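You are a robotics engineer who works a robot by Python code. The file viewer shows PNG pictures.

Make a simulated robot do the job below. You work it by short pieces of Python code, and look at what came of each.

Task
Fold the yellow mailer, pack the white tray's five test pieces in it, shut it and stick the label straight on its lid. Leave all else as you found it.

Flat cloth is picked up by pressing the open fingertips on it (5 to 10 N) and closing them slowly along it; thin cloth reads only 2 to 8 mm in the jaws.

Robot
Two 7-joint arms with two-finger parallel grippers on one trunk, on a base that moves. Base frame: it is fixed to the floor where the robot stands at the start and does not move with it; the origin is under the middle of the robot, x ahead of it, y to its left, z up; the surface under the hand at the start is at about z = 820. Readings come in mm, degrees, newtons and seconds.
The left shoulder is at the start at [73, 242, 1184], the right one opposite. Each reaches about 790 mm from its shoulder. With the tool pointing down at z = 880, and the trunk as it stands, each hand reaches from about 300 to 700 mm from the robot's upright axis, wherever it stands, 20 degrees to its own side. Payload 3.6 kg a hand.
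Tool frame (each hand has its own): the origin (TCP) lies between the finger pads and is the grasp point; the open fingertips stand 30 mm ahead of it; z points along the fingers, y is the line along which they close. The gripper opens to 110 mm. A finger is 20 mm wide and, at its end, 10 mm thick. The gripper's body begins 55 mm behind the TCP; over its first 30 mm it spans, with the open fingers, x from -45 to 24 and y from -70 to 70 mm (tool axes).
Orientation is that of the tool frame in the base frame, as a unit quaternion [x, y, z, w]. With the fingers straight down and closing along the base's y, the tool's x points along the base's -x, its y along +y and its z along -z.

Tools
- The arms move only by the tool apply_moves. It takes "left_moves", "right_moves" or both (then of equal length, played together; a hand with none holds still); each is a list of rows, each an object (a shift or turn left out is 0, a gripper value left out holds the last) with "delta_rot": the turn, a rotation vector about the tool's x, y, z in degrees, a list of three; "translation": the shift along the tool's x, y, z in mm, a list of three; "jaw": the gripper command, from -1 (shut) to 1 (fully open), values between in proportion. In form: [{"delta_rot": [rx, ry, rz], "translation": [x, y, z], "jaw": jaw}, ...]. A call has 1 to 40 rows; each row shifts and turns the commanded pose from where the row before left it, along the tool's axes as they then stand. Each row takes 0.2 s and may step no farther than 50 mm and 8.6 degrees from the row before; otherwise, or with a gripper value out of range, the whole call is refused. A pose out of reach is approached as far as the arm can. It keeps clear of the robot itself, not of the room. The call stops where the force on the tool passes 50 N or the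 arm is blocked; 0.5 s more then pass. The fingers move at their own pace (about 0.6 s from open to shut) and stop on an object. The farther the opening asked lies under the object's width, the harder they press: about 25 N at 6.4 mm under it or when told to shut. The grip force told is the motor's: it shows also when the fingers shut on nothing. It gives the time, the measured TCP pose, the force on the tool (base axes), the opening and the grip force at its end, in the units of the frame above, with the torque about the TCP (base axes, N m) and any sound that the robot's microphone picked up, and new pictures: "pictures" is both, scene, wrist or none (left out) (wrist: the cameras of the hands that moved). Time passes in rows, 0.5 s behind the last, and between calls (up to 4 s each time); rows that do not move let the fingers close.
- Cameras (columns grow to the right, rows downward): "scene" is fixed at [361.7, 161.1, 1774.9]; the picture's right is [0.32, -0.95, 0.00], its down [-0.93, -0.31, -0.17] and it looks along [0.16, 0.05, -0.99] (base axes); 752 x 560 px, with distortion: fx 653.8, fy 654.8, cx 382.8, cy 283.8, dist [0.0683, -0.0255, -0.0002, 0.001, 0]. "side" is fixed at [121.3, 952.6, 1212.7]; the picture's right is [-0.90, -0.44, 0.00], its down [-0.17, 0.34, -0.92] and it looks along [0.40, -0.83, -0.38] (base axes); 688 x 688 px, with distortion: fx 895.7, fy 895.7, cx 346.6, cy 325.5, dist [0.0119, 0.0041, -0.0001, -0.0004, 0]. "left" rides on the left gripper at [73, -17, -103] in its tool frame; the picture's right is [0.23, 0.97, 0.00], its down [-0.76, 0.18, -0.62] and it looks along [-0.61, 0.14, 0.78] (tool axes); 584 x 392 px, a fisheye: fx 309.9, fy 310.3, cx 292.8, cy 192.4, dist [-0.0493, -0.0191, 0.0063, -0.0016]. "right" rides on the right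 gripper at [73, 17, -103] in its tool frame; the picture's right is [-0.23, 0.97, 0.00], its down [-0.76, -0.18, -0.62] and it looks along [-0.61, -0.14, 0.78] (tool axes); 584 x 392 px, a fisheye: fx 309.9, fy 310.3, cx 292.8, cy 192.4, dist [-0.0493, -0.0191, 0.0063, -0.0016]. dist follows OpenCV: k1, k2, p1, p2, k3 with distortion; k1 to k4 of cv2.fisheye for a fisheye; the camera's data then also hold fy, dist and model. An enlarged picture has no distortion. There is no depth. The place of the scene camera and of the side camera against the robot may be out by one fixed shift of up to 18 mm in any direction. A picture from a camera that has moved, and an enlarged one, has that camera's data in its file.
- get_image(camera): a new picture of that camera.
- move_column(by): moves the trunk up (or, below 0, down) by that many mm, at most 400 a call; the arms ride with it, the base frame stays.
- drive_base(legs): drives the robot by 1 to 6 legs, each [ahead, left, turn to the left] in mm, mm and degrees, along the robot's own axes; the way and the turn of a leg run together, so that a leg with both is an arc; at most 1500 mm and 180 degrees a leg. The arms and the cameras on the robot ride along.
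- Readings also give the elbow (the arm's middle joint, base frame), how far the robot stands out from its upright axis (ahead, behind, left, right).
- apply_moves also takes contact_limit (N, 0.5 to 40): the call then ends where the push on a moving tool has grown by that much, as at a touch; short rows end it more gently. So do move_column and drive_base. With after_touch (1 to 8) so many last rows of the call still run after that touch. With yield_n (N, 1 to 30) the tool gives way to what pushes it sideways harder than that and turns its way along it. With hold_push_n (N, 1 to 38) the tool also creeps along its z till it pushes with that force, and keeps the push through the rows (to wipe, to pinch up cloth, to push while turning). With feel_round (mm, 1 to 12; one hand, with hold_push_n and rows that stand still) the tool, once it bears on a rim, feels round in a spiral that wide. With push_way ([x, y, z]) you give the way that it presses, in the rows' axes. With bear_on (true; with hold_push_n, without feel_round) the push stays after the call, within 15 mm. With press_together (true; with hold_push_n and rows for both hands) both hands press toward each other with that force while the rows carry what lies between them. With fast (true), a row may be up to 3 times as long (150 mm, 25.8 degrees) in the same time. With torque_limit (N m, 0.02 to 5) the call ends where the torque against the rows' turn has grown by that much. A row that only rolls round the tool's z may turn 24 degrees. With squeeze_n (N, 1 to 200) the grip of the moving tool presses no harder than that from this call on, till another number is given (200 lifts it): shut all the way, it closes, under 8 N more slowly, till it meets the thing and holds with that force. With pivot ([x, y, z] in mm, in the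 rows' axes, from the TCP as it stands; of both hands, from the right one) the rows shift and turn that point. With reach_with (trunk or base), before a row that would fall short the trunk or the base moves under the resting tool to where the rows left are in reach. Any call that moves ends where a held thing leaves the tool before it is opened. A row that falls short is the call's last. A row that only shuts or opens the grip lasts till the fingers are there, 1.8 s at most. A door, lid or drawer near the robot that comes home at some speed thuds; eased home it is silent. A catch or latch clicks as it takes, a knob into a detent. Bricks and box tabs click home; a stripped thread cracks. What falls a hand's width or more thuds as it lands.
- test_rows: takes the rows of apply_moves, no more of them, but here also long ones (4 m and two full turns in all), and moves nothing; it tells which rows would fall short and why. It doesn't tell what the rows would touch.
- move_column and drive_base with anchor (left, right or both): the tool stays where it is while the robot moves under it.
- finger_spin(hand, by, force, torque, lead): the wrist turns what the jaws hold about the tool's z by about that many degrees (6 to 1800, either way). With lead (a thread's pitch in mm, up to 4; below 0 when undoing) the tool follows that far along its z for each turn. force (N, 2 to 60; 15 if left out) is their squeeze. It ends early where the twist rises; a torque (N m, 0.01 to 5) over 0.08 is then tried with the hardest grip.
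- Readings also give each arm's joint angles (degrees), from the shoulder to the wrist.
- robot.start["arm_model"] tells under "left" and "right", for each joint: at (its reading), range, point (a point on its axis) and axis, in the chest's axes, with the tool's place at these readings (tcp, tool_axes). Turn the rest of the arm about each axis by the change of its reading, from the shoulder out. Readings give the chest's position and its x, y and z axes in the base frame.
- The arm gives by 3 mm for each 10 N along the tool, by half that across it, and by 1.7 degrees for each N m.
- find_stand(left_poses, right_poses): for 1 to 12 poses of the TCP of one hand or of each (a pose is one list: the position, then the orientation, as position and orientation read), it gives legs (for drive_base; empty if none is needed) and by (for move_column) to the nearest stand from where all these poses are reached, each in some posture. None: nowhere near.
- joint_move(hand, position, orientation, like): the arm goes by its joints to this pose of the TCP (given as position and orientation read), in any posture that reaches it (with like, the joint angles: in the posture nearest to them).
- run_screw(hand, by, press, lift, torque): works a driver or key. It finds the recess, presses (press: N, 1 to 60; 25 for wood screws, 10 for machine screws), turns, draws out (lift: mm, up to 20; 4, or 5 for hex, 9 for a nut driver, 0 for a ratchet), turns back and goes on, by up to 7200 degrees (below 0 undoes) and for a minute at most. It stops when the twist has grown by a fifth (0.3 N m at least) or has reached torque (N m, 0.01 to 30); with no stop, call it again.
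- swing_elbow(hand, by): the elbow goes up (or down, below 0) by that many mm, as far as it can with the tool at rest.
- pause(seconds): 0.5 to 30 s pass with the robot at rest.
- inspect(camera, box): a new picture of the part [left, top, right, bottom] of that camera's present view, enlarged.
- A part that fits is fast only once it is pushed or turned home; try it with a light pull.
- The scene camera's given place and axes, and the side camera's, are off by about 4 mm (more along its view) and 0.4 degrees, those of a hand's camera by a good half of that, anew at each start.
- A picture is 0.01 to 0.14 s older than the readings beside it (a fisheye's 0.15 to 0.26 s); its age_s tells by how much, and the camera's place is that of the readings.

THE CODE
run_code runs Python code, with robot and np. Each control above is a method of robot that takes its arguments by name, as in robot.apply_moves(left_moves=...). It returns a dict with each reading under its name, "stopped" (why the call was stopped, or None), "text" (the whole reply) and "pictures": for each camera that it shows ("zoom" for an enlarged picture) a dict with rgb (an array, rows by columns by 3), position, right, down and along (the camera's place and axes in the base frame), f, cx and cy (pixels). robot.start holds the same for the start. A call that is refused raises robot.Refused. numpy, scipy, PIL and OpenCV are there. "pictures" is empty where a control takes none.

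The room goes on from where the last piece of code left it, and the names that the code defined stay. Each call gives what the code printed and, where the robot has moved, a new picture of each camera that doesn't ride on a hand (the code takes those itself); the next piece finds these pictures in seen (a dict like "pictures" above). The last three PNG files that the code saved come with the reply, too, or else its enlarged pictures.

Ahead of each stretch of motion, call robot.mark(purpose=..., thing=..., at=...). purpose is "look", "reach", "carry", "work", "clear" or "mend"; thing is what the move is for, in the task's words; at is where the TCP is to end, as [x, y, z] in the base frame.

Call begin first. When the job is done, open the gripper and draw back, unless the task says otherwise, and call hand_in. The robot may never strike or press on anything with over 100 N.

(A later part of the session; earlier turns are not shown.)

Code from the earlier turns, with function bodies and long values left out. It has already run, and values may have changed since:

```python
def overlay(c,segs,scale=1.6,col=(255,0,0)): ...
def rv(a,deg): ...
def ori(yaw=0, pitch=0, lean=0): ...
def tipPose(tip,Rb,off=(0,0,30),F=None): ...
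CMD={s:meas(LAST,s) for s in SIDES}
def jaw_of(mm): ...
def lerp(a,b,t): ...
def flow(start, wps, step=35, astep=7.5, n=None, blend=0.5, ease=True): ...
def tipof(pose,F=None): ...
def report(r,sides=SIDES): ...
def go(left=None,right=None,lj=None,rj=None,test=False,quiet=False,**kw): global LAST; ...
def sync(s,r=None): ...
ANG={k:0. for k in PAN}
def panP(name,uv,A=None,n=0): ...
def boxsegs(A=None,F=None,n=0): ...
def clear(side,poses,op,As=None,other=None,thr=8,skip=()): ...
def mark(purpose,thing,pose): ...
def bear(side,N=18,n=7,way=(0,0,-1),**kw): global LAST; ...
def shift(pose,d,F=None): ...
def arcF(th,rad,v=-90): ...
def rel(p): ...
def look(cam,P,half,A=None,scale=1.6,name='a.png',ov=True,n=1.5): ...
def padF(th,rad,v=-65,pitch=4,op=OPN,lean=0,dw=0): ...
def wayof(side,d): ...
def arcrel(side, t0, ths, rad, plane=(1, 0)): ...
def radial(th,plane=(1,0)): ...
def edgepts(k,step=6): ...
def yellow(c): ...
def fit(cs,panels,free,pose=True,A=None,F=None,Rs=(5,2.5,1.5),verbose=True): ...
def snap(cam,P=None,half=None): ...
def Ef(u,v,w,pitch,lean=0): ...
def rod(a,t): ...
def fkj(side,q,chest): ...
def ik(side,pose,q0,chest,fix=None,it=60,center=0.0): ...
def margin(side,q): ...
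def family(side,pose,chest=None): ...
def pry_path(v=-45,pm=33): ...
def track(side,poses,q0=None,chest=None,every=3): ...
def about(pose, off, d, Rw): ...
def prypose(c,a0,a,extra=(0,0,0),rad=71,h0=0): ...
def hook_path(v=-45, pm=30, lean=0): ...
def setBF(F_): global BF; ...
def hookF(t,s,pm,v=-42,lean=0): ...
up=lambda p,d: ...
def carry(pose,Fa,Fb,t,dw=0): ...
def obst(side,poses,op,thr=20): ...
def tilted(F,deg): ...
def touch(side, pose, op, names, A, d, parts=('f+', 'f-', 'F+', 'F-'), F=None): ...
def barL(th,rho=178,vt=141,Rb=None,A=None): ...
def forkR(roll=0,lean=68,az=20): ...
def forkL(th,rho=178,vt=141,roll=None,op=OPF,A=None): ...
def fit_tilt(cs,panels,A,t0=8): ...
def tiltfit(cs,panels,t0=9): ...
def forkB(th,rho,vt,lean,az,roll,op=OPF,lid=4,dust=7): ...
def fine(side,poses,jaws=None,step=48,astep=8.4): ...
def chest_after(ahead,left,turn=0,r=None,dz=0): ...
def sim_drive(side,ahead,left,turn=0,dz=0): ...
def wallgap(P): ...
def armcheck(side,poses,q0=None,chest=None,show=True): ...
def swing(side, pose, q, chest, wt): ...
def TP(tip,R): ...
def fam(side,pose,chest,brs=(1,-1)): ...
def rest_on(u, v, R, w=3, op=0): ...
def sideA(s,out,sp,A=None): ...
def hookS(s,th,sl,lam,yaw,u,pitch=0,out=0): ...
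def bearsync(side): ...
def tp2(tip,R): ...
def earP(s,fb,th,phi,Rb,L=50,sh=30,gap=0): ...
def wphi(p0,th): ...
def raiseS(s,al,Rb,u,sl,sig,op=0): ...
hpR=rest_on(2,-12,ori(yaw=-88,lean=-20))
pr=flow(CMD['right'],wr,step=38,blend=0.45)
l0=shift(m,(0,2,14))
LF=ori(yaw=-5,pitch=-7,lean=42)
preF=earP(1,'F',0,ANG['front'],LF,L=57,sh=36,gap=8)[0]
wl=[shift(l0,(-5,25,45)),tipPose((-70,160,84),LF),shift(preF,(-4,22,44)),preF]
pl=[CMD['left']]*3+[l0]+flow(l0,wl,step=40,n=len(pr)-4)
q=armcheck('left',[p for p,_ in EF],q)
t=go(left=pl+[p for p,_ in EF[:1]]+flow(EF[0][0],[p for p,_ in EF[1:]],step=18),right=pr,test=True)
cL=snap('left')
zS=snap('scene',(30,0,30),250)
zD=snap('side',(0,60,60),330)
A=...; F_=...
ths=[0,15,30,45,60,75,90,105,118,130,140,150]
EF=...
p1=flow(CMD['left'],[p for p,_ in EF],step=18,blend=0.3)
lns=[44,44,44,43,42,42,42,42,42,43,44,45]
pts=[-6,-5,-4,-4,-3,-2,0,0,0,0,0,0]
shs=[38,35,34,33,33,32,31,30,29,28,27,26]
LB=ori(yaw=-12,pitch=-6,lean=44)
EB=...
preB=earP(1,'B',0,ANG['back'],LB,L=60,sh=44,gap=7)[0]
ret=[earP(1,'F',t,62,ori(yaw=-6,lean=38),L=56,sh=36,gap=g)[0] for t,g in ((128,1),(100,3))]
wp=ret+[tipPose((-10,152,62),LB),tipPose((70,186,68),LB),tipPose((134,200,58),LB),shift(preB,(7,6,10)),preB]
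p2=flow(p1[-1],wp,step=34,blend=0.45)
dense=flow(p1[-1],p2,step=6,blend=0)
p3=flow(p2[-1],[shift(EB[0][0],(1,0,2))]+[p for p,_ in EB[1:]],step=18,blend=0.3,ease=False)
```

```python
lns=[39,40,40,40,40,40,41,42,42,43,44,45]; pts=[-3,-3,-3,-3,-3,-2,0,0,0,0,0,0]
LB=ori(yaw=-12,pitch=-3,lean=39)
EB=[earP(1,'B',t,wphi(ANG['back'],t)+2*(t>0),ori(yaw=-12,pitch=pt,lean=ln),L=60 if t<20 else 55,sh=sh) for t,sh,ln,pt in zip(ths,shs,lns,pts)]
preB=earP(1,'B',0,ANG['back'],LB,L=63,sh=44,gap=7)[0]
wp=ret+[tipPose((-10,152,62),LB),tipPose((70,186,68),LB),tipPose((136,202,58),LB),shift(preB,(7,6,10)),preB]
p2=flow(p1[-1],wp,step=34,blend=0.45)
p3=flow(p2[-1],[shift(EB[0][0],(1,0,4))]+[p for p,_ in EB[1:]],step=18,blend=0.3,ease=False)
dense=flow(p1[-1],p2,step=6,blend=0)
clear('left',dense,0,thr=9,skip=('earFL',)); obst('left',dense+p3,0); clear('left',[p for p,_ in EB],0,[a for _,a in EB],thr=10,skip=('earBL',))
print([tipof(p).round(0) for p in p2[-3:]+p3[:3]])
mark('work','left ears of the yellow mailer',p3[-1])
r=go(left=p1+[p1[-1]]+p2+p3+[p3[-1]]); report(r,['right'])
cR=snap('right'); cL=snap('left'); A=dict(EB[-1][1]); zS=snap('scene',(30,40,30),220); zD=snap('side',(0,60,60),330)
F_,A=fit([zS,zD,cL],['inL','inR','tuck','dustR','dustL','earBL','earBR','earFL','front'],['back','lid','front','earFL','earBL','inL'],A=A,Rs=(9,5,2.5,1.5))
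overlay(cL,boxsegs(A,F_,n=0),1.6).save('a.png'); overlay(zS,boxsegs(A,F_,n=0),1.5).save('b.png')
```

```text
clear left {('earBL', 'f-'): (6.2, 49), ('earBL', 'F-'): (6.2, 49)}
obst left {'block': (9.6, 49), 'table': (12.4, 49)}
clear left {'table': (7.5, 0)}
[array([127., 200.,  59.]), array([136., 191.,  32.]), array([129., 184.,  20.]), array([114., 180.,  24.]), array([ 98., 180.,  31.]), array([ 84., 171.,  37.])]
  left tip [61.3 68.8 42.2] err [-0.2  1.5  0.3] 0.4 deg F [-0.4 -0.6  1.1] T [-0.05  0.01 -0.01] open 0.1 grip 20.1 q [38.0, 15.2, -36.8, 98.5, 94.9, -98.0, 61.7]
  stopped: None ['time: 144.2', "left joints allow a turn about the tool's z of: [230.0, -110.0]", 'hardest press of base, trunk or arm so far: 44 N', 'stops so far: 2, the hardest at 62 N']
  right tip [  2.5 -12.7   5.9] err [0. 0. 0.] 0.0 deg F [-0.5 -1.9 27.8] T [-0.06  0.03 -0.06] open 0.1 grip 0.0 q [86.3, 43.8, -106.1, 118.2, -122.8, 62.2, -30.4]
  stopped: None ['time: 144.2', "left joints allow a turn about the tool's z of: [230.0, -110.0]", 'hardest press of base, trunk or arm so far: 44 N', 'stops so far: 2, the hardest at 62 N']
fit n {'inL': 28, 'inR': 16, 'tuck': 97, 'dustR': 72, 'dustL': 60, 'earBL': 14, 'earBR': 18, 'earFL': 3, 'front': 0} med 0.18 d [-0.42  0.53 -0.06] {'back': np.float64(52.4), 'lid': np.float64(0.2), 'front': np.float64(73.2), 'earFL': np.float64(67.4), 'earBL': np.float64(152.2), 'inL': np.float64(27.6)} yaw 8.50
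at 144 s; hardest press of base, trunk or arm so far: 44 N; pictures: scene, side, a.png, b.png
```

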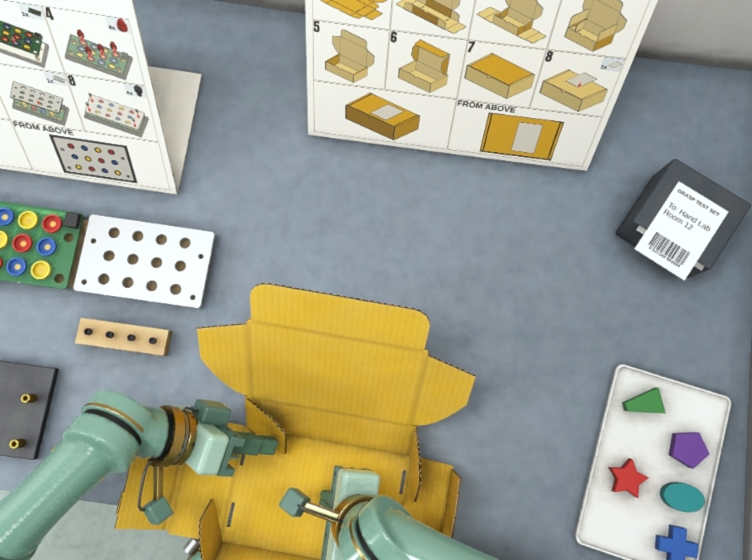

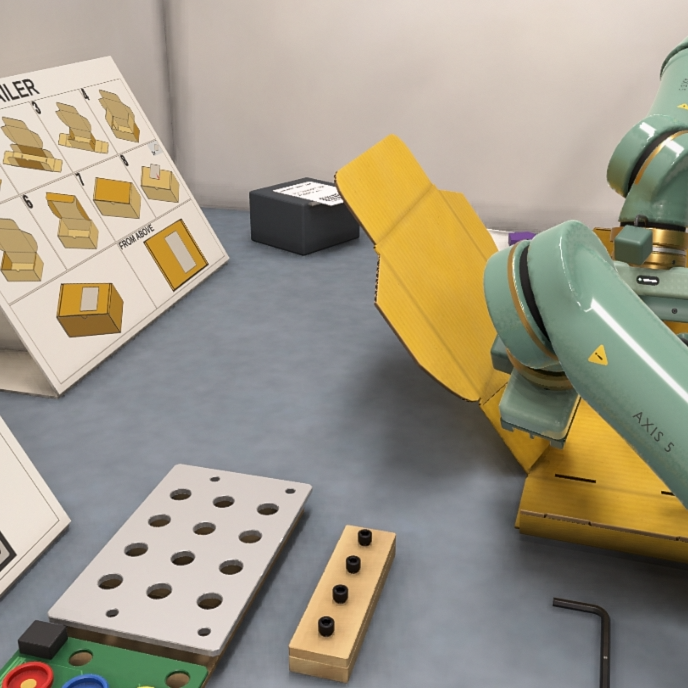

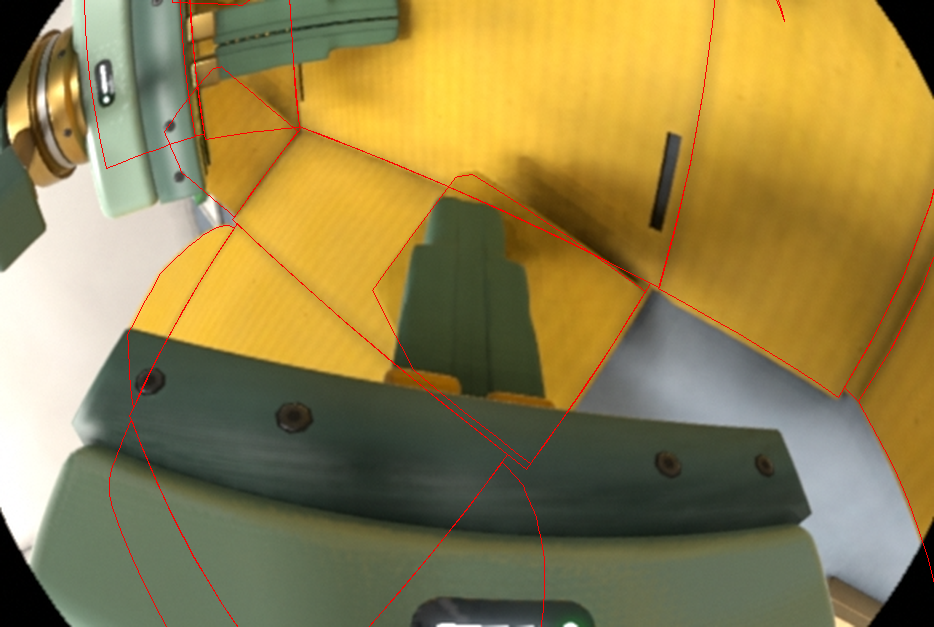

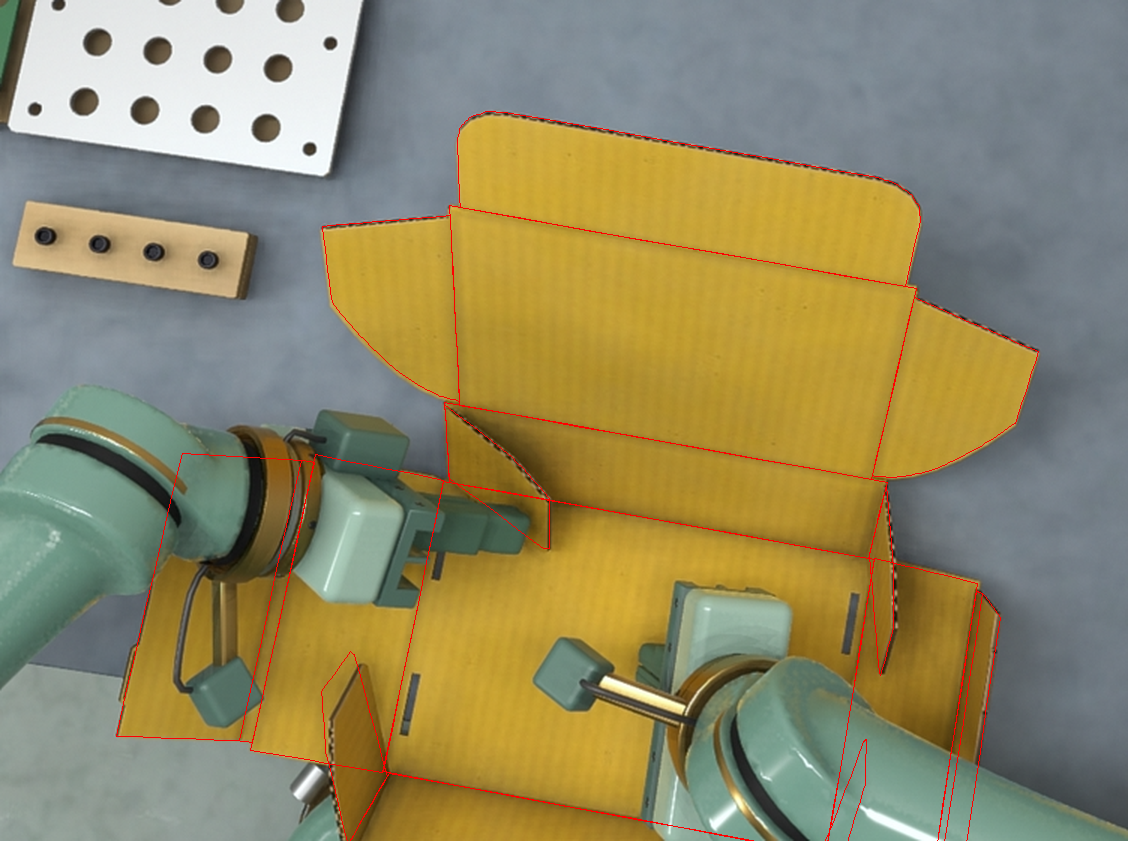

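```python
A0=dict(ANG,back=52.4,earBL=152,earFL=76,front=62)
_,A=fit([zS,cL,cR],['earFL','front','earFR'],['front','earFL'],A=A0,F=F_,pose=False,Rs=(5,2.5,1.5))
setBF(F_); ANG.update(back=52,lid=0.2,front=62,earFL=round(float(A['earFL']),1),earBL=78,inL=27.5)
def vpose(s,O,u,lam,op,pitch=0,yaw=0):
    Rb=rv([0,1,0],-pitch)@ori(yaw=yaw,lean=s*lam); sg=s*(1 if abs(yaw)<90 else -1)
    return tipPose((u,s*O[0],O[1]),Rb,off=(0,sg*op/2,30))
def vraise(s,al,lam,u,sl,sig,op,pitch=0,yaw=0):
    side='left' if s>0 else 'right'; k='L' if s>0 else 'R'; a=np.radians(al); l=np.radians(lam)
    A=dict(ANG); A['out'+k]=al; A['sp'+k]=sig*0.42; A['in'+k]=sig*0.58
    if al<90-lam:
        E=panP('out'+k,(0,s*191.5),A,-1.5); O=(s*E[1]-sl*np.sin(l),E[2]-sl*np.cos(l))
    else:
        E=panP('out'+k,(0,s*(191.5-sl)),A,-1.5); O=(s*E[1],E[2])
    return vpose(s,O,u,lam,op,pitch,yaw),A
OP=106
tabO=[(0,14,-67),(6,13,-67),(13,13,-67),(21,13,-66),(31,13,-61),(42,13,-51),(54,13,-38),(66,13,-25),(78,13,-14),(89,13,-8)]
OL=[vraise(1,al,61,u,sl,45,OP,pitch=3) for al,sl,u in tabO]
clear('left',[p for p,_ in OL],OP,[a for _,a in OL],other=(CMD['right'],0),thr=14); obst('left',[p for p,_ in OL],OP)
ret=[earP(1,'B',t,53,ori(yaw=-10,lean=ln),L=57,sh=35,gap=g)[0] for t,g,ln in ((128,1,44),(100,3,45))]
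def vp(O,u,lam,op): return vpose(1,O,u,lam,op,3)
wp=ret+[tipPose((30,165,76),ori(yaw=-6,lean=48)),vp((268,78),-15,56,70),vp((276,34),-58,61,OP),shift(OL[0][0],(0,40,15)),shift(OL[0][0],(0,2,-3))]
pa=flow(CMD['left'],wp,step=36,blend=0.45); n=len(pa)
ops=np.clip(np.interp(np.arange(n),[2,n-6],[0,OP]),0,OP)
print([tipof(p).round(0) for p in pa],ops.round(0))
dense=[];dop=[]
for i,(a,b) in enumerate(zip([CMD['left']]+pa,pa)):
    for t in (0.25,0.5,0.75,1): dense.append(lerp(a,b,t)); dop.append(ops[max(0,i-1)]*(1-t)+ops[i]*t)
for d in (-3,0,4):
    do=[dop[min(len(dop)-1,max(0,i+d))] for i in range(len(dop))]
    clear('left',dense[10:],do[10:],thr=9,skip=('spL','outL'))
obst('left',dense,dop); q=armcheck('left',pa); armcheck('left',[p for p,_ in OL],q)
go(left=pa+[p for p,_ in OL],lj=[jaw_of(o) for o in ops],test=True);
```

```text
fit n {'earFL': 2, 'front': 18, 'earFR': 0} med 0.05 d  {'front': np.float64(63.2), 'earFL': np.float64(75.0)} yaw 8.50
box in table frame [-139.    66.5    0. ] 8.53
clear left {('earFL', 'f-'): (3.5, 0), ('outL', 'f+'): (-0.3, 5), ('outL', 'F+'): (9.6, 0), ('spL', 'f+'): (-1.3, 0), ('spL', 'F+'): (2.7, 0), ('inL', 'f+'): (-1.4, 0), ('inL', 'F+'): (-0.1, 0), ('inL', 'body'): (-3.0, 0), ('inL', 'bulge'): (4.7, 1), 'table': (-16.0, 0), 'hand': (30.3, 9), ('earFL', 'f+'): (0.5, 8)}
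obst left {'table': (4.5, 0)}
[array([55., 82., 50.]), array([ 48., 116.,  57.]), array([ 37., 147.,  69.]), array([ 23., 177.,  81.]), array([  7., 206.,  91.]), array([-10., 236., 102.]), array([-39., 249.,  94.]), array([-62., 236.,  74.]), array([-68., 204.,  59.]), array([-69., 172.,  44.]), array([-69., 156.,  37.])] [  0.   0.   0.  35.  71. 106. 106. 106. 106. 106. 106.]
clear left {('earBL', 'f+'): (7.2, 0), ('earBL', 'f-'): (-0.2, 0), 'table': (-19.0, 33), ('inL', 'f+'): (2.1, 33), ('inL', 'F+'): (3.4, 33), ('earFL', 'f-'): (0.9, 33), ('inL', 'body'): (-2.5, 33), ('inL', 'bulge'): (6.2, 33)}
clear left {('earBL', 'f+'): (7.2, 0), ('earBL', 'f-'): (-0.2, 0), ('inL', 'f+'): (0.3, 10), 'table': (-19.0, 33), ('inL', 'F+'): (3.4, 33), ('earFL', 'f-'): (0.9, 33), ('inL', 'body'): (-2.5, 33), ('inL', 'bulge'): (6.2, 33)}
clear left {('earBL', 'f-'): (-1.5, 0), ('inL', 'F+'): (3.4, 33), ('inL', 'f+'): (-3.7, 9), 'table': (-19.0, 33), ('earFL', 'f-'): (0.9, 33), ('inL', 'body'): (-2.5, 33), ('inL', 'bulge'): (6.2, 33)}
obst left {'table': (3.4, 36)}
arm left  table gap 81 joint margin 20 err 0.000 end q [  4.  34. -20. 123. 106. -82.  50.] elbow TF [-450.  562.   99.]
arm left  table gap 95 joint margin 16 err 0.000 end q [ 27.  29. -31. 120. 104. -83.  68.] elbow TF [-348.  532.  105.]
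test 21 rows: every row is in reach
at 144 s; hardest press of base, trunk or arm so far: 44 N; pictures: scene, side
```

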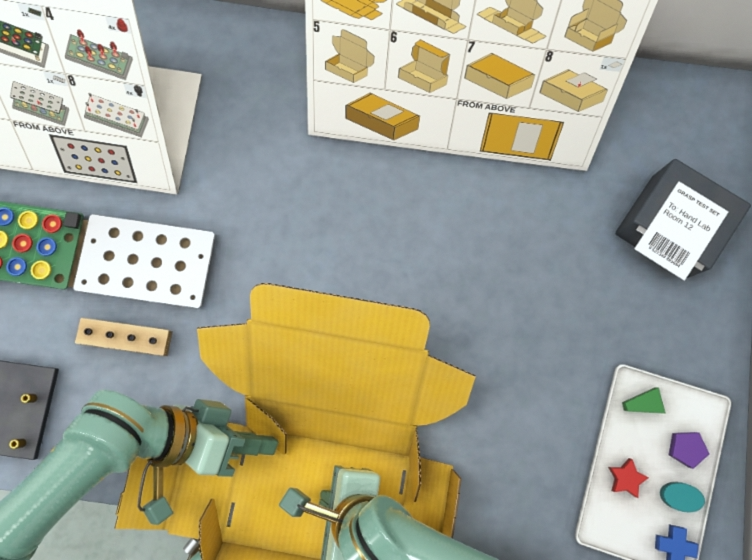

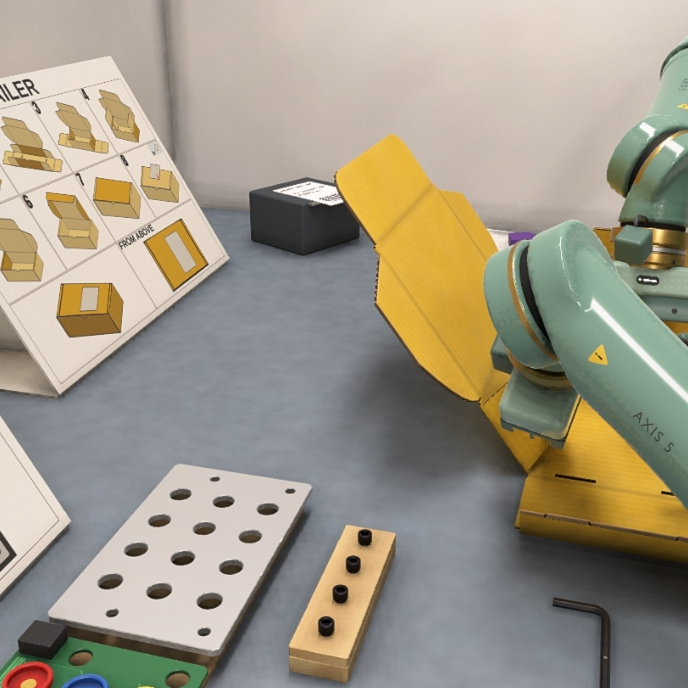

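```python
tabO=[(0,4,-68),(6,4,-68),(13,5,-68),(21,7,-67),(31,10,-62),(42,13,-52),(54,13,-39),(66,13,-26),(78,13,-15),(88,13,-9)]
OL=[vraise(1,al,61,u,sl,45,OP,pitch=3) for al,sl,u in tabO]
clear('left',[p for p,_ in OL],OP,[a for _,a in OL],other=(CMD['right'],0),thr=14); obst('left',[p for p,_ in OL],OP)
wp=ret+[tipPose((30,168,78),ori(yaw=-6,lean=48)),vp((276,80),-18,56,70),vp((286,36),-60,61,OP),shift(OL[0][0],(0,40,15)),shift(OL[0][0],(0,2,-2))]
pa=flow(CMD['left'],wp,step=36,blend=0.45); n=len(pa)
ops=np.clip(np.interp(np.arange(n),[3,n-5],[0,OP]),0,OP)
print([tipof(p).round(0) for p in pa],ops.round(0))
dense=[];dop=[]
for i,(a,b) in enumerate(zip([CMD['left']]+pa,pa)):
    for t in (0.25,0.5,0.75,1): dense.append(lerp(a,b,t)); dop.append(ops[max(0,i-1)]*(1-t)+ops[i]*t)
for d in (-4,0,4):
    do=[dop[min(len(dop)-1,max(0,i+d))] for i in range(len(dop))]
    clear('left',dense[12:-3],do[12:-3],thr=9,skip=('spL','outL'))
obst('left',dense,dop); q=armcheck('left',pa); armcheck('left',[p for p,_ in OL],q)
```

```text
clear left {('earFL', 'f-'): (11.1, 0), ('outL', 'f+'): (-0.4, 5), ('spL', 'f+'): (-1.4, 0), ('spL', 'F+'): (8.9, 4), ('inL', 'f+'): (-1.4, 0), ('inL', 'F+'): (3.0, 0), ('inL', 'body'): (7.1, 0), 'table': (-11.2, 0), 'hand': (31.4, 9), ('inL', 'bulge'): (12.7, 1), ('outL', 'F+'): (12.7, 5), ('earFL', 'f+'): (-0.2, 8)}
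obst left {'table': (5.3, 0)}
[array([56., 81., 49.]), array([ 49., 112.,  56.]), array([ 40., 142.,  67.]), array([ 28., 170.,  78.]), array([ 13., 198.,  88.]), array([ -2., 225.,  98.]), array([-20., 251., 105.]), array([-47., 259.,  92.]), array([-65., 240.,  74.]), array([-69., 210.,  62.]), array([-70., 179.,  49.]), array([-70., 164.,  42.])] [  0.   0.   0.   0.  26.  53.  80. 106. 106. 106. 106. 106.]
clear left {('earBL', 'f-'): (8.9, 0), 'table': (-8.1, 32), ('inL', 'f+'): (3.2, 32)}
clear left {('earBL', 'f-'): (8.9, 0), 'table': (-8.1, 32), ('inL', 'f+'): (3.2, 32)}
clear left {('earBL', 'f-'): (7.1, 0), ('inL', 'f+'): (3.2, 32), 'table': (-8.1, 32)}
obst left {'table': (4.9, 44)}
arm left  table gap 81 joint margin 20 err 0.000 end q [  4.  36. -18. 124. 108. -82.  50.] elbow TF [-451.  571.  105.]
arm left  table gap 100 joint margin 16 err 0.000 end q [ 27.  29. -31. 121. 104. -83.  68.] elbow TF [-349.  534.  106.]
at 144 s; hardest press of base, trunk or arm so far: 44 N; pictures: none, as the robot has not moved
```

```python
pb=[p for p,_ in OL]
mark('work','left side wall of the yellow mailer',pb[-1])
r=go(left=pa+pb+[pb[-1]],lj=[jaw_of(o) for o in ops]); report(r,['right'])
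cR=snap('right'); cL=snap('left'); A=dict(OL[-1][1],earFL=92,earBL=95); zS=snap('scene',(30,40,30),220); zD=snap('side',(0,60,60),330)
F_,A=fit([zS,zD,cL],['inL','outL','inR','tuck','dustR','dustL','earBL','earBR','earFL','front'],['back','lid','front','outL','earBL','inL'],A=A,Rs=(6,4,2.5,1.5))
overlay(cL,boxsegs(A,F_,n=0),1.6).save('a.png'); overlay(zS,boxsegs(A,F_,n=0),1.5).save('b.png')
```

```text
left tip [ -9.   99.8 106.8] err [ 2.5  2.9 -0.4] 0.2 deg F [-0.6  1.2  1.3] T [0.14 0.04 0.03] open 105.7 grip 0.2 q [23.3, 24.0, -25.2, 120.6, 104.6, -92.0, 70.1]
  stopped: None ['time: 149.1', "left joints allow a turn about the tool's z of: [250.0, -110.0]", 'hardest press of base, trunk or arm so far: 44 N', 'stops so far: 2, the hardest at 62 N']
  right tip [  3.  -12.8   5.9] err [0.1 0.1 0. ] 0.0 deg F [-1.2 -2.5 27. ] T [-0.04  0.01 -0.03] open 0.1 grip 0.0 q [86.4, 43.8, -106.1, 118.2, -122.8, 62.2, -30.3]
  stopped: None ['time: 149.1', "left joints allow a turn about the tool's z of: [250.0, -110.0]", 'hardest press of base, trunk or arm so far: 44 N', 'stops so far: 2, the hardest at 62 N']
fit n {'inL': 22, 'outL': 10, 'inR': 31, 'tuck': 98, 'dustR': 89, 'dustL': 60, 'earBL': 8, 'earBR': 25, 'earFL': 3, 'front': 0} med 0.24 d [ 0.52  0.35 -0.03] {'back': np.float64(48.7), 'lid': np.float64(-0.4), 'front': np.float64(126.9), 'outL': np.float64(86.8), 'earBL': np.float64(92.4), 'inL': np.float64(27.8)} yaw 8.51
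at 149 s; hardest press of base, trunk or arm so far: 44 N; pictures: scene, side, a.png, b.png
```

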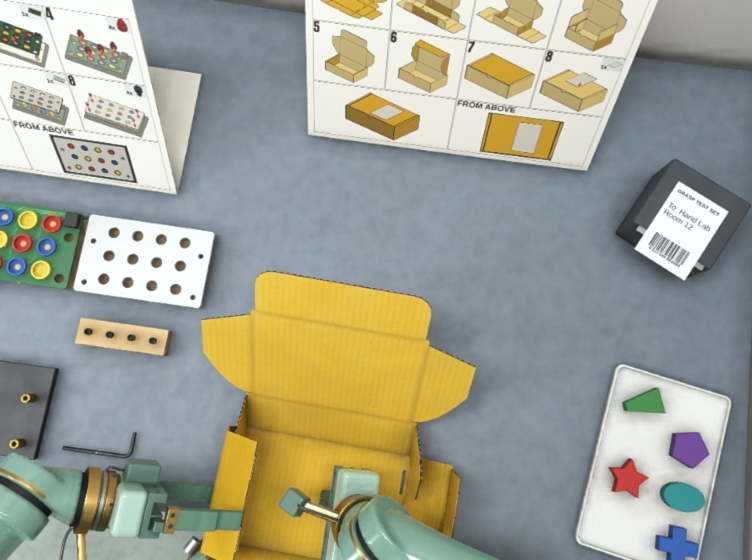

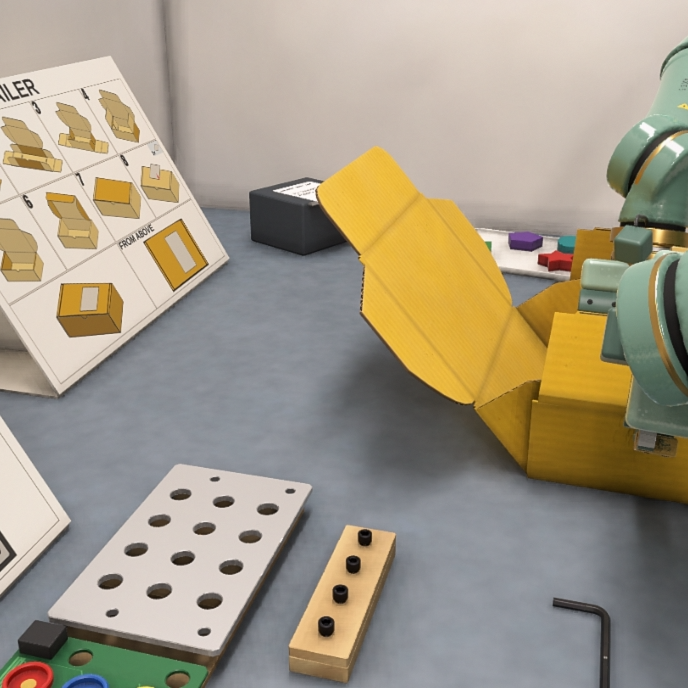

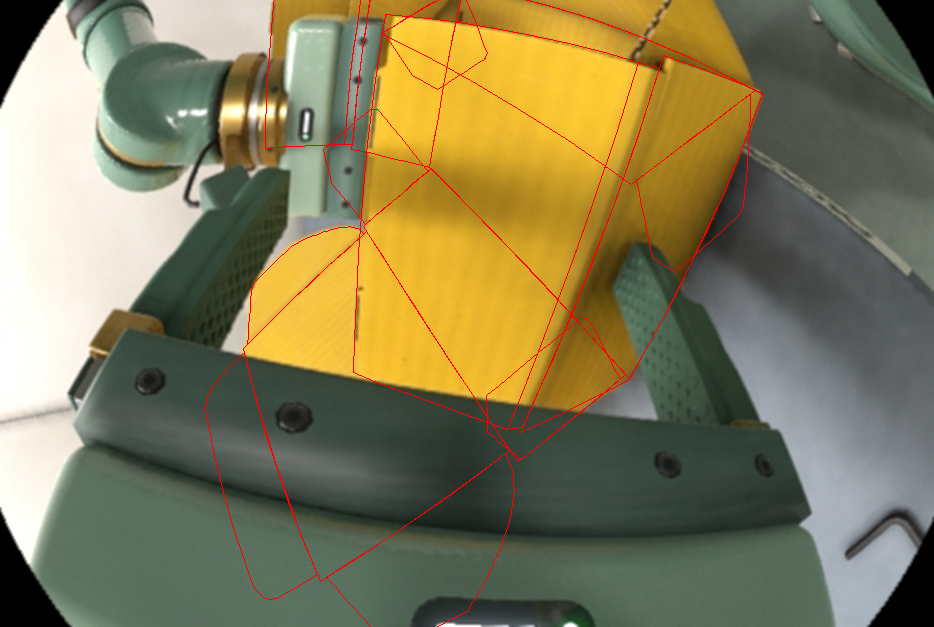

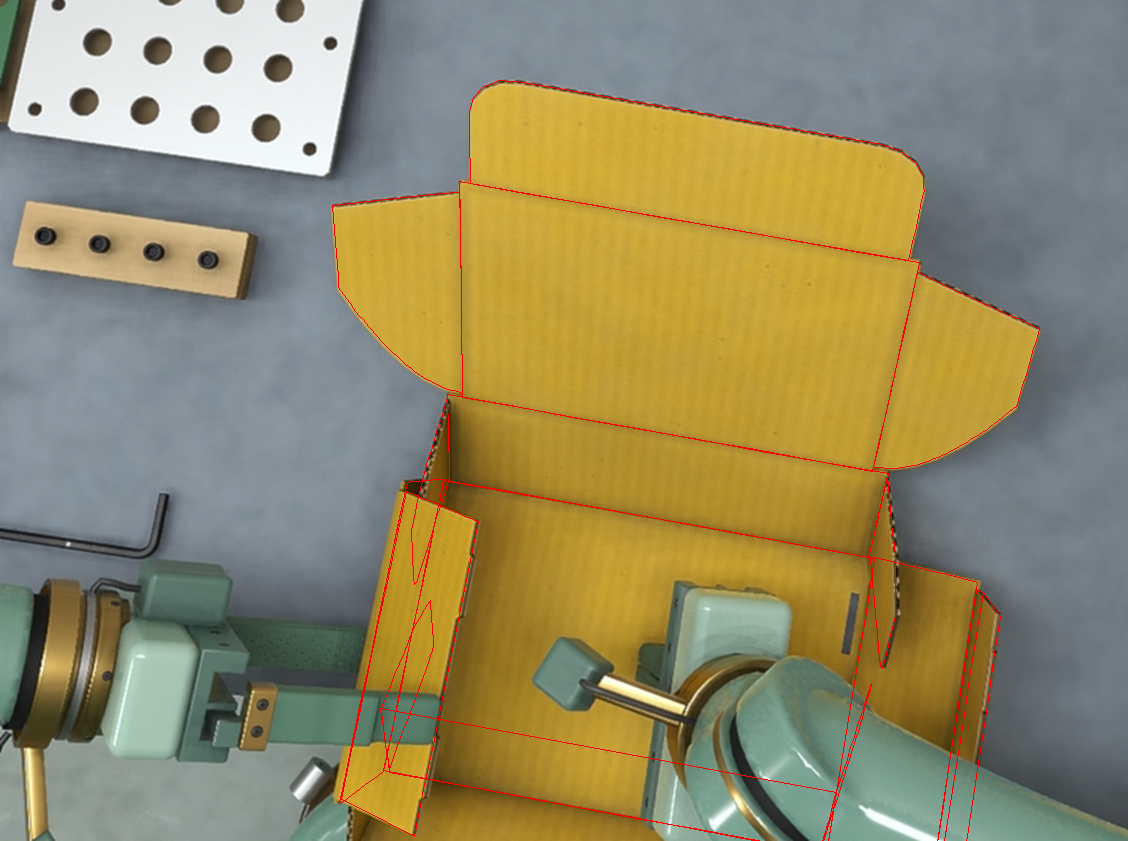

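```python
setBF(F_); ANG.update(back=48.7,lid=0,front=62,earFL=76,earBL=78,outL=40,spL=19,inL=27)
sync('left')
pl=[vraise(1,al,61,u,13,45,OP,pitch=3)[0] for al,u in ((76,-9),(60,-8),(46,-7),(36,-6))]
def earpt(fb,s,phi,th,L=66):
    f=-1 if fb=='F' else 1; k='ear'+fb+('L' if s>0 else 'R'); A=dict(ANG); A['front' if f<0 else 'back']=phi; A[k]=th
    sh=np.interp(L,[0,46.9,72.1],[69.2,66,53.2]); return panP(k,(f*(76.5+sh),s*(115.7+L)),A)
Pb=earpt('B',-1,48.7,79.6); Pf=earpt('F',-1,62,80); print(Pb.round(1),Pf.round(1))
RV=ori(yaw=-90)
hov=tipPose(((Pb[0]+Pf[0])/2,-127,Pb[2]+12),RV)
m=bearsync('right'); r0=shift(m,(0,-2,14))
pr=[CMD['right']]*4+[r0]+flow(r0,[tipPose((6,-30,70),ori(yaw=-89,lean=-12)),shift(hov,(0,40,10)),hov],step=36)
opr=np.clip(np.interp(np.arange(len(pr)),[5,8],[0,109]),0,109)
print(len(pr),[tipof(p).round(0) for p in pr],opr)
clear('right',pr[4:],opr[4:],thr=15,other=(pl[-1],OP)); clear('right',pr[4:],109,thr=15); armcheck('right',pr)
t=go(left=pl,right=pr,rj=[jaw_of(o) for o in opr],test=True)
if 'every row' in t['text']:
    mark('reach','right ears of the yellow mailer',hov)
    r=go(left=pl,right=pr,rj=[jaw_of(o) for o in opr])
    cR=snap('right'); cL=snap('left'); zS=snap('scene',(30,0,30),240); zD=snap('side',(0,60,60),330)
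    F_,A=fit([zS,zD,cL,cR],['inL','outL','inR','tuck','dustR','dustL','earBL','earBR','earFR','front'],['back','front','outL','earBR','earFR','inL'],A=ANG,Rs=(5,2.5,1.5))
    overlay(cR,boxsegs(A,F_,n=0),1.8).save('a.png'); overlay(zS,boxsegs(A,F_,n=0),1.5).save('b.png'); overlay(cL,boxsegs(A,F_,n=0),1.6).save('c.png')
```

```text
box in table frame [-138.5   66.4    0. ] 8.54
[  64.9 -127.6   86.6] [ -45.5 -127.2   81.7]
11 [array([  3., -11.,  -3.]), array([  3., -11.,  -3.]), array([  3., -11.,  -3.]), array([  3., -11.,  -3.]), array([  2., -15.,  20.]), array([  4., -19.,  34.]), array([  6., -31.,  63.]), array([  8., -53.,  86.]), array([  9., -81., 103.]), array([  10., -112.,  102.]), array([  10., -127.,   99.])] [  0.           0.           0.           0.           0.
   0.          36.33333333  72.66666667 109.         109.
 109.        ]
clear right {('base', 'f+'): (13.4, 0), ('base', 'f-'): (13.4, 0), 'hand': (85.1, 0), ('earBR', 'f+'): (10.0, 6)}
clear right {('base', 'f+'): (14.2, 0), ('base', 'f-'): (12.5, 0), ('earBR', 'f+'): (10.0, 6)}
arm right wall gap 121 table gap 152 joint margin 19 err 0.000 end q [ 107.   52. -109.  125. -120.   92.  -43.] elbow TF [-246. -319.  385.]
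test 11 rows: every row is in reach
  left tip [-10.7 139.7  82.9] err [-2.1 -2.6  1.3] 0.3 deg F [-0.6 -1.  -0.5] T [-0.01  0.    0.02] open 105.4 grip 0.1 q [18.1, 27.9, -19.8, 118.3, 109.9, -92.3, 61.6]
  right tip [   8.5 -129.1   97.7] err [-0.9 -1.8 -0.9] 0.7 deg F [-0.5  0.5  0.3] T [ 0.    0.02 -0.02] open 108.6 grip 0.0 q [109.1, 51.7, -111.8, 125.3, -118.9, 90.4, -42.4]
  stopped: None ['time: 152.3', "left joints allow a turn about the tool's z of: [250.0, -120.0]", "right joints allow a turn about the tool's z of: [250.0, -140.0]", 'hardest press of base, trunk or arm so far: 44 N', 'stops so far: 2, the hardest at 62 N']
fit n {'inL': 27, 'outL': 16, 'inR': 58, 'tuck': 98, 'dustR': 82, 'dustL': 60, 'earBL': 8, 'earBR': 45, 'earFR': 17, 'front': 9} med 0.23 d [-0.36 -0.28  0.  ] {'back': np.float64(48.5), 'front': np.float64(62.8), 'outL': np.float64(38.6), 'earBR': np.float64(79.3), 'earFR': np.float64(80.0), 'inL': np.float64(30.5)} yaw 8.54
at 152 s; hardest press of base, trunk or arm so far: 44 N; pictures: scene, side, a.png, b.png, c.png
```

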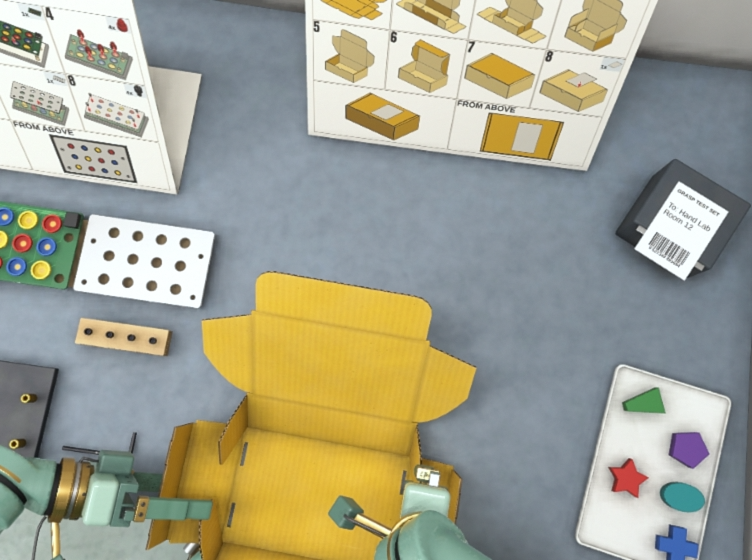

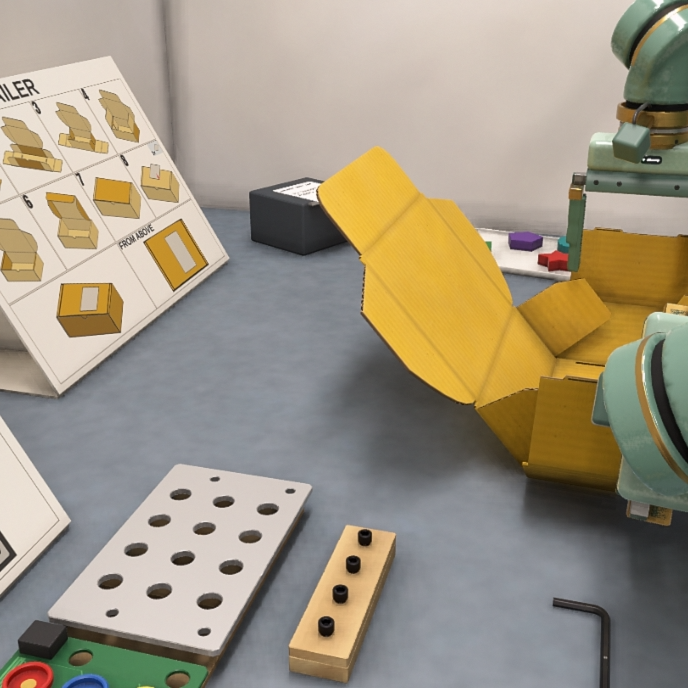

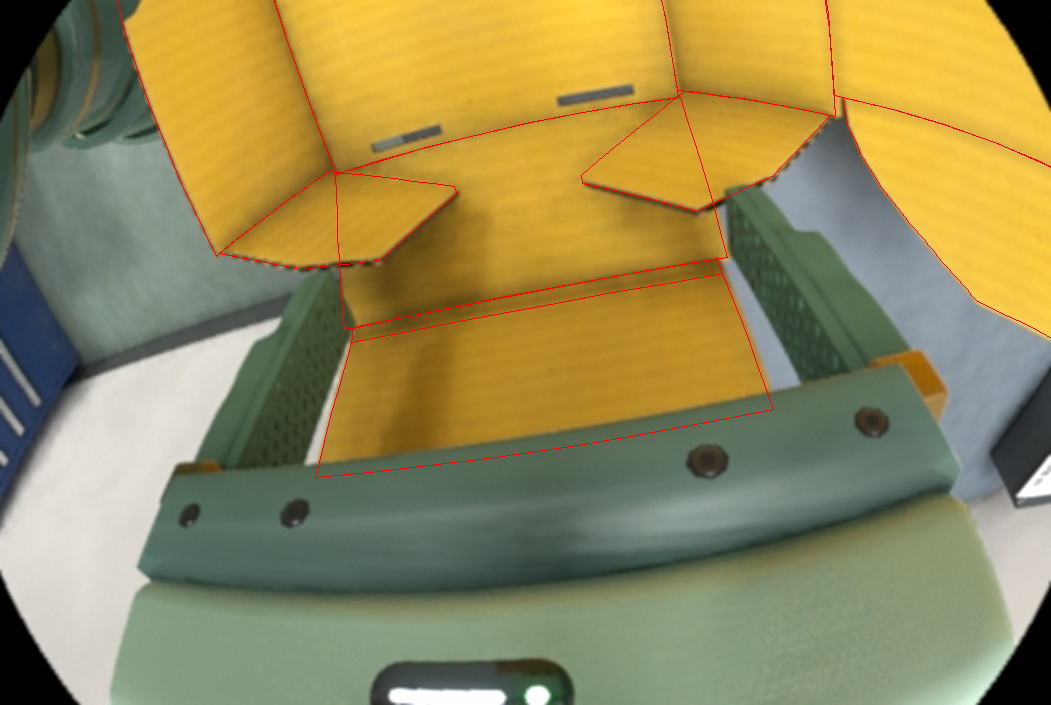

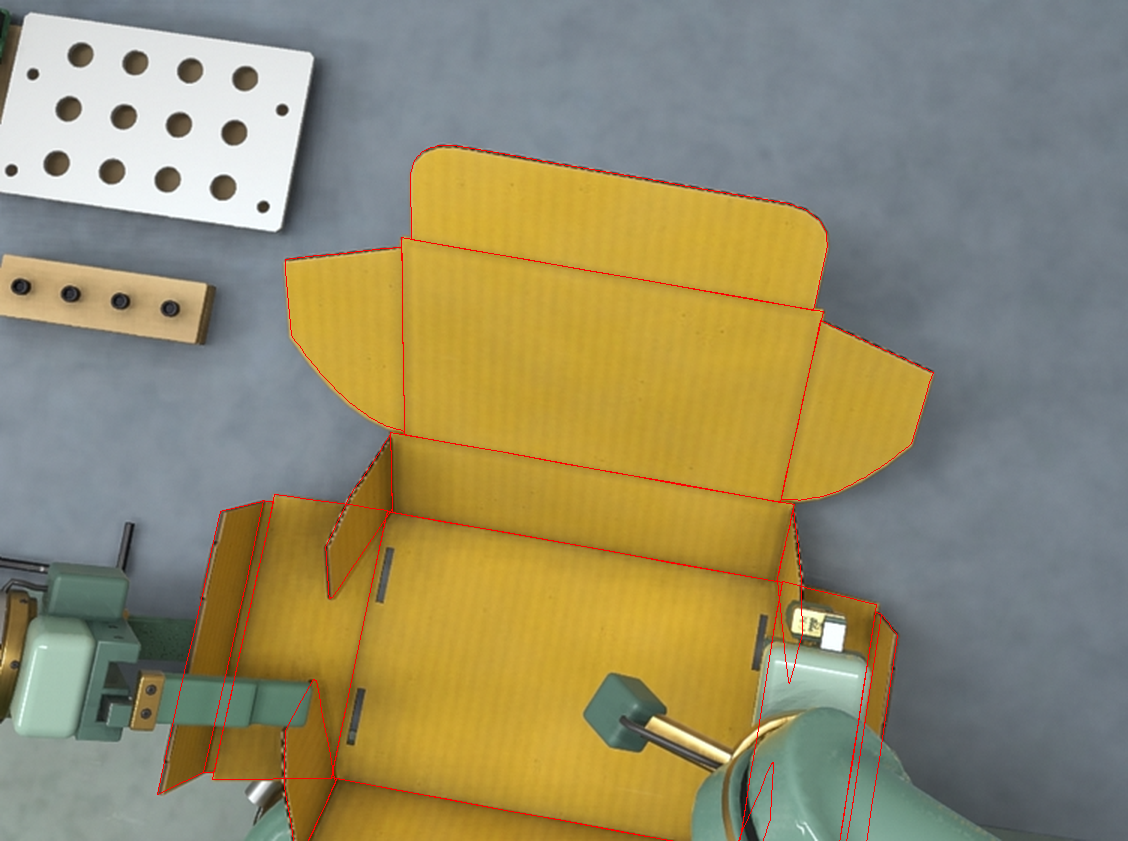

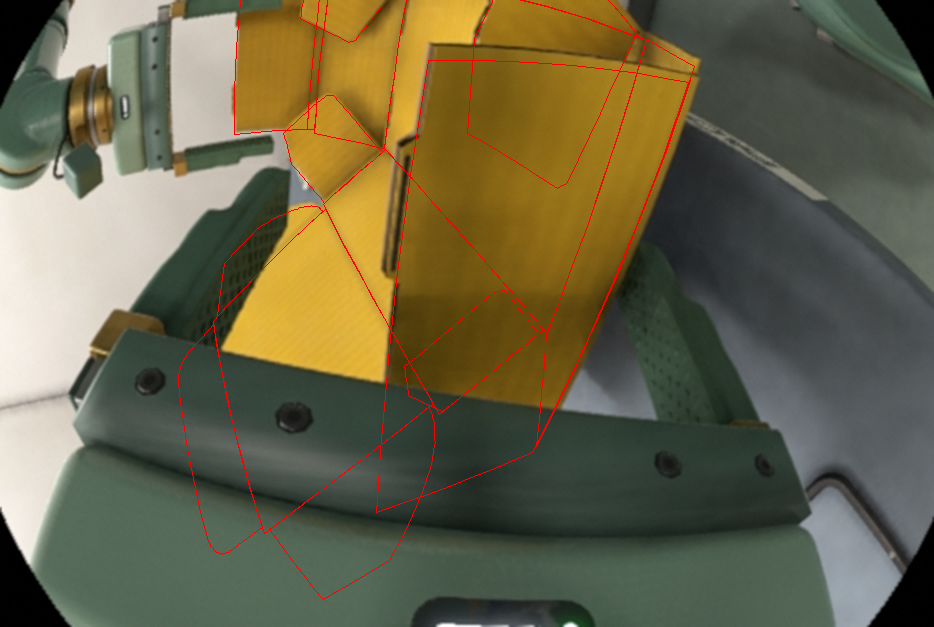

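```python
setBF(F_); ANG.update(back=48.5,front=62.8,earFR=80,earBR=79.3,outL=38.6,inL=30.5); sync('right'); sync('left')
def fing(fb,phi,th):
    f=-1 if fb=='F' else 1
    P=earpt(fb,-1,phi,th,58.5 if phi>=62.5 else 66); ui=abs(P[0])-(8.5 if phi>=62.5 else 0)
    C=np.array([earpt(fb,-1,phi,th,L) for L in np.linspace(40,72.1,130)]); m=(abs(C[:,0])>=ui+1)&(abs(C[:,0])<=ui+8.5)
    return ui,C[m,2].max(),P[1]
def press(pb,pf,th,pre):
    ub,wb,vb=fing('B',pb,th); uf,wf,vf=fing('F',pf,th)
    return tipPose(((ub-uf)/2,(vb+vf)/2,max(wb,wf)-pre),RV),ub+uf
for pb in (48.5,53,58,62.4,62.8,70,80,87.5): print(pb,np.round(fing('B',pb,80),1),np.round(fing('F',max(pb,62.8),80),1))
PH=[press(48.5,62.8,80,2)]+[press(pb,62.8,80,2) for pb in (51,53.5,56,58.5,61,62.8)]
pa=[p for p,_ in PH]; ops=[min(o,109) for _,o in PH]
pa=[shift(pa[0],(0,0,4))]+pa+[pa[-1]]*2; ops=[109]+ops
opsd=np.interp(np.arange(len(pa))-1.5,np.arange(len(ops)),ops); print(opsd.round(1))
opsd[:3]=109
mark('work','front and back walls of the yellow mailer',press(87.5,87.5,96,3)[0])
r=go(right=pa,rj=[jaw_of(o) for o in opsd])
cR=snap('right'); zS=snap('scene',(30,0,30),240); zD=snap('side',(0,60,60),330)
F_,A=fit([zS,zD,cR],['inL','inR','tuck','dustR','dustL','earBR','earFR','front'],['back','front','earBR','earFR'],A=dict(ANG,back=62.5),Rs=(9,5,2.5,1.5))
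overlay(cR,boxsegs(A,F_,n=0),1.8).save('a.png'); overlay(zD,boxsegs(A,F_,n=0),1.3).save('b.png')
```

```text
box in table frame [-138.9   65.8    0. ] 8.57
48.5 [  65.1   86.4 -127.2] [  44.2   81.3 -125.9]
53 [  58.5   85.4 -127.2] [  44.2   81.3 -125.9]
58 [  51.2   83.6 -127.2] [  44.2   81.3 -125.9]
62.4 [  45.    81.5 -127.2] [  44.2   81.3 -125.9]
62.8 [  44.2   81.3 -125.9] [  44.2   81.3 -125.9]
70 [  34.4   77.7 -125.9] [  34.4   77.7 -125.9]
80 [  21.7   70.6 -125.9] [  21.7   70.6 -125.9]
87.5 [  13.1   64.  -125.9] [  13.1   64.  -125.9]
[109.  109.  109.  107.3 103.8 100.2  96.5  93.   89.8  88.5]
  right tip [   0.5 -124.9   81.1] err [0.4 1.  1.8] 0.3 deg F [-0.3 -0.6  5.6] T [-0.03 -0.11 -0.02] open 88.3 grip 0.0 q [106.7, 51.9, -112.4, 127.1, -121.9, 88.3, -39.1]
  stopped: None ['time: 154.8', "right joints allow a turn about the tool's z of: [240.0, -140.0]", 'hardest press of base, trunk or arm so far: 44 N', 'stops so far: 2, the hardest at 62 N']
fit n {'inL': 27, 'inR': 33, 'tuck': 96, 'dustR': 77, 'dustL': 60, 'earBR': 28, 'earFR': 14, 'front': 9} med 0.36 d [-0.81  0.6  -0.39] {'back': np.float64(60.4), 'front': np.float64(63.0), 'earBR': np.float64(79.7), 'earFR': np.float64(79.7)} yaw 8.18
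at 155 s; hardest press of base, trunk or arm so far: 44 N; pictures: scene, side, a.png, b.png
```

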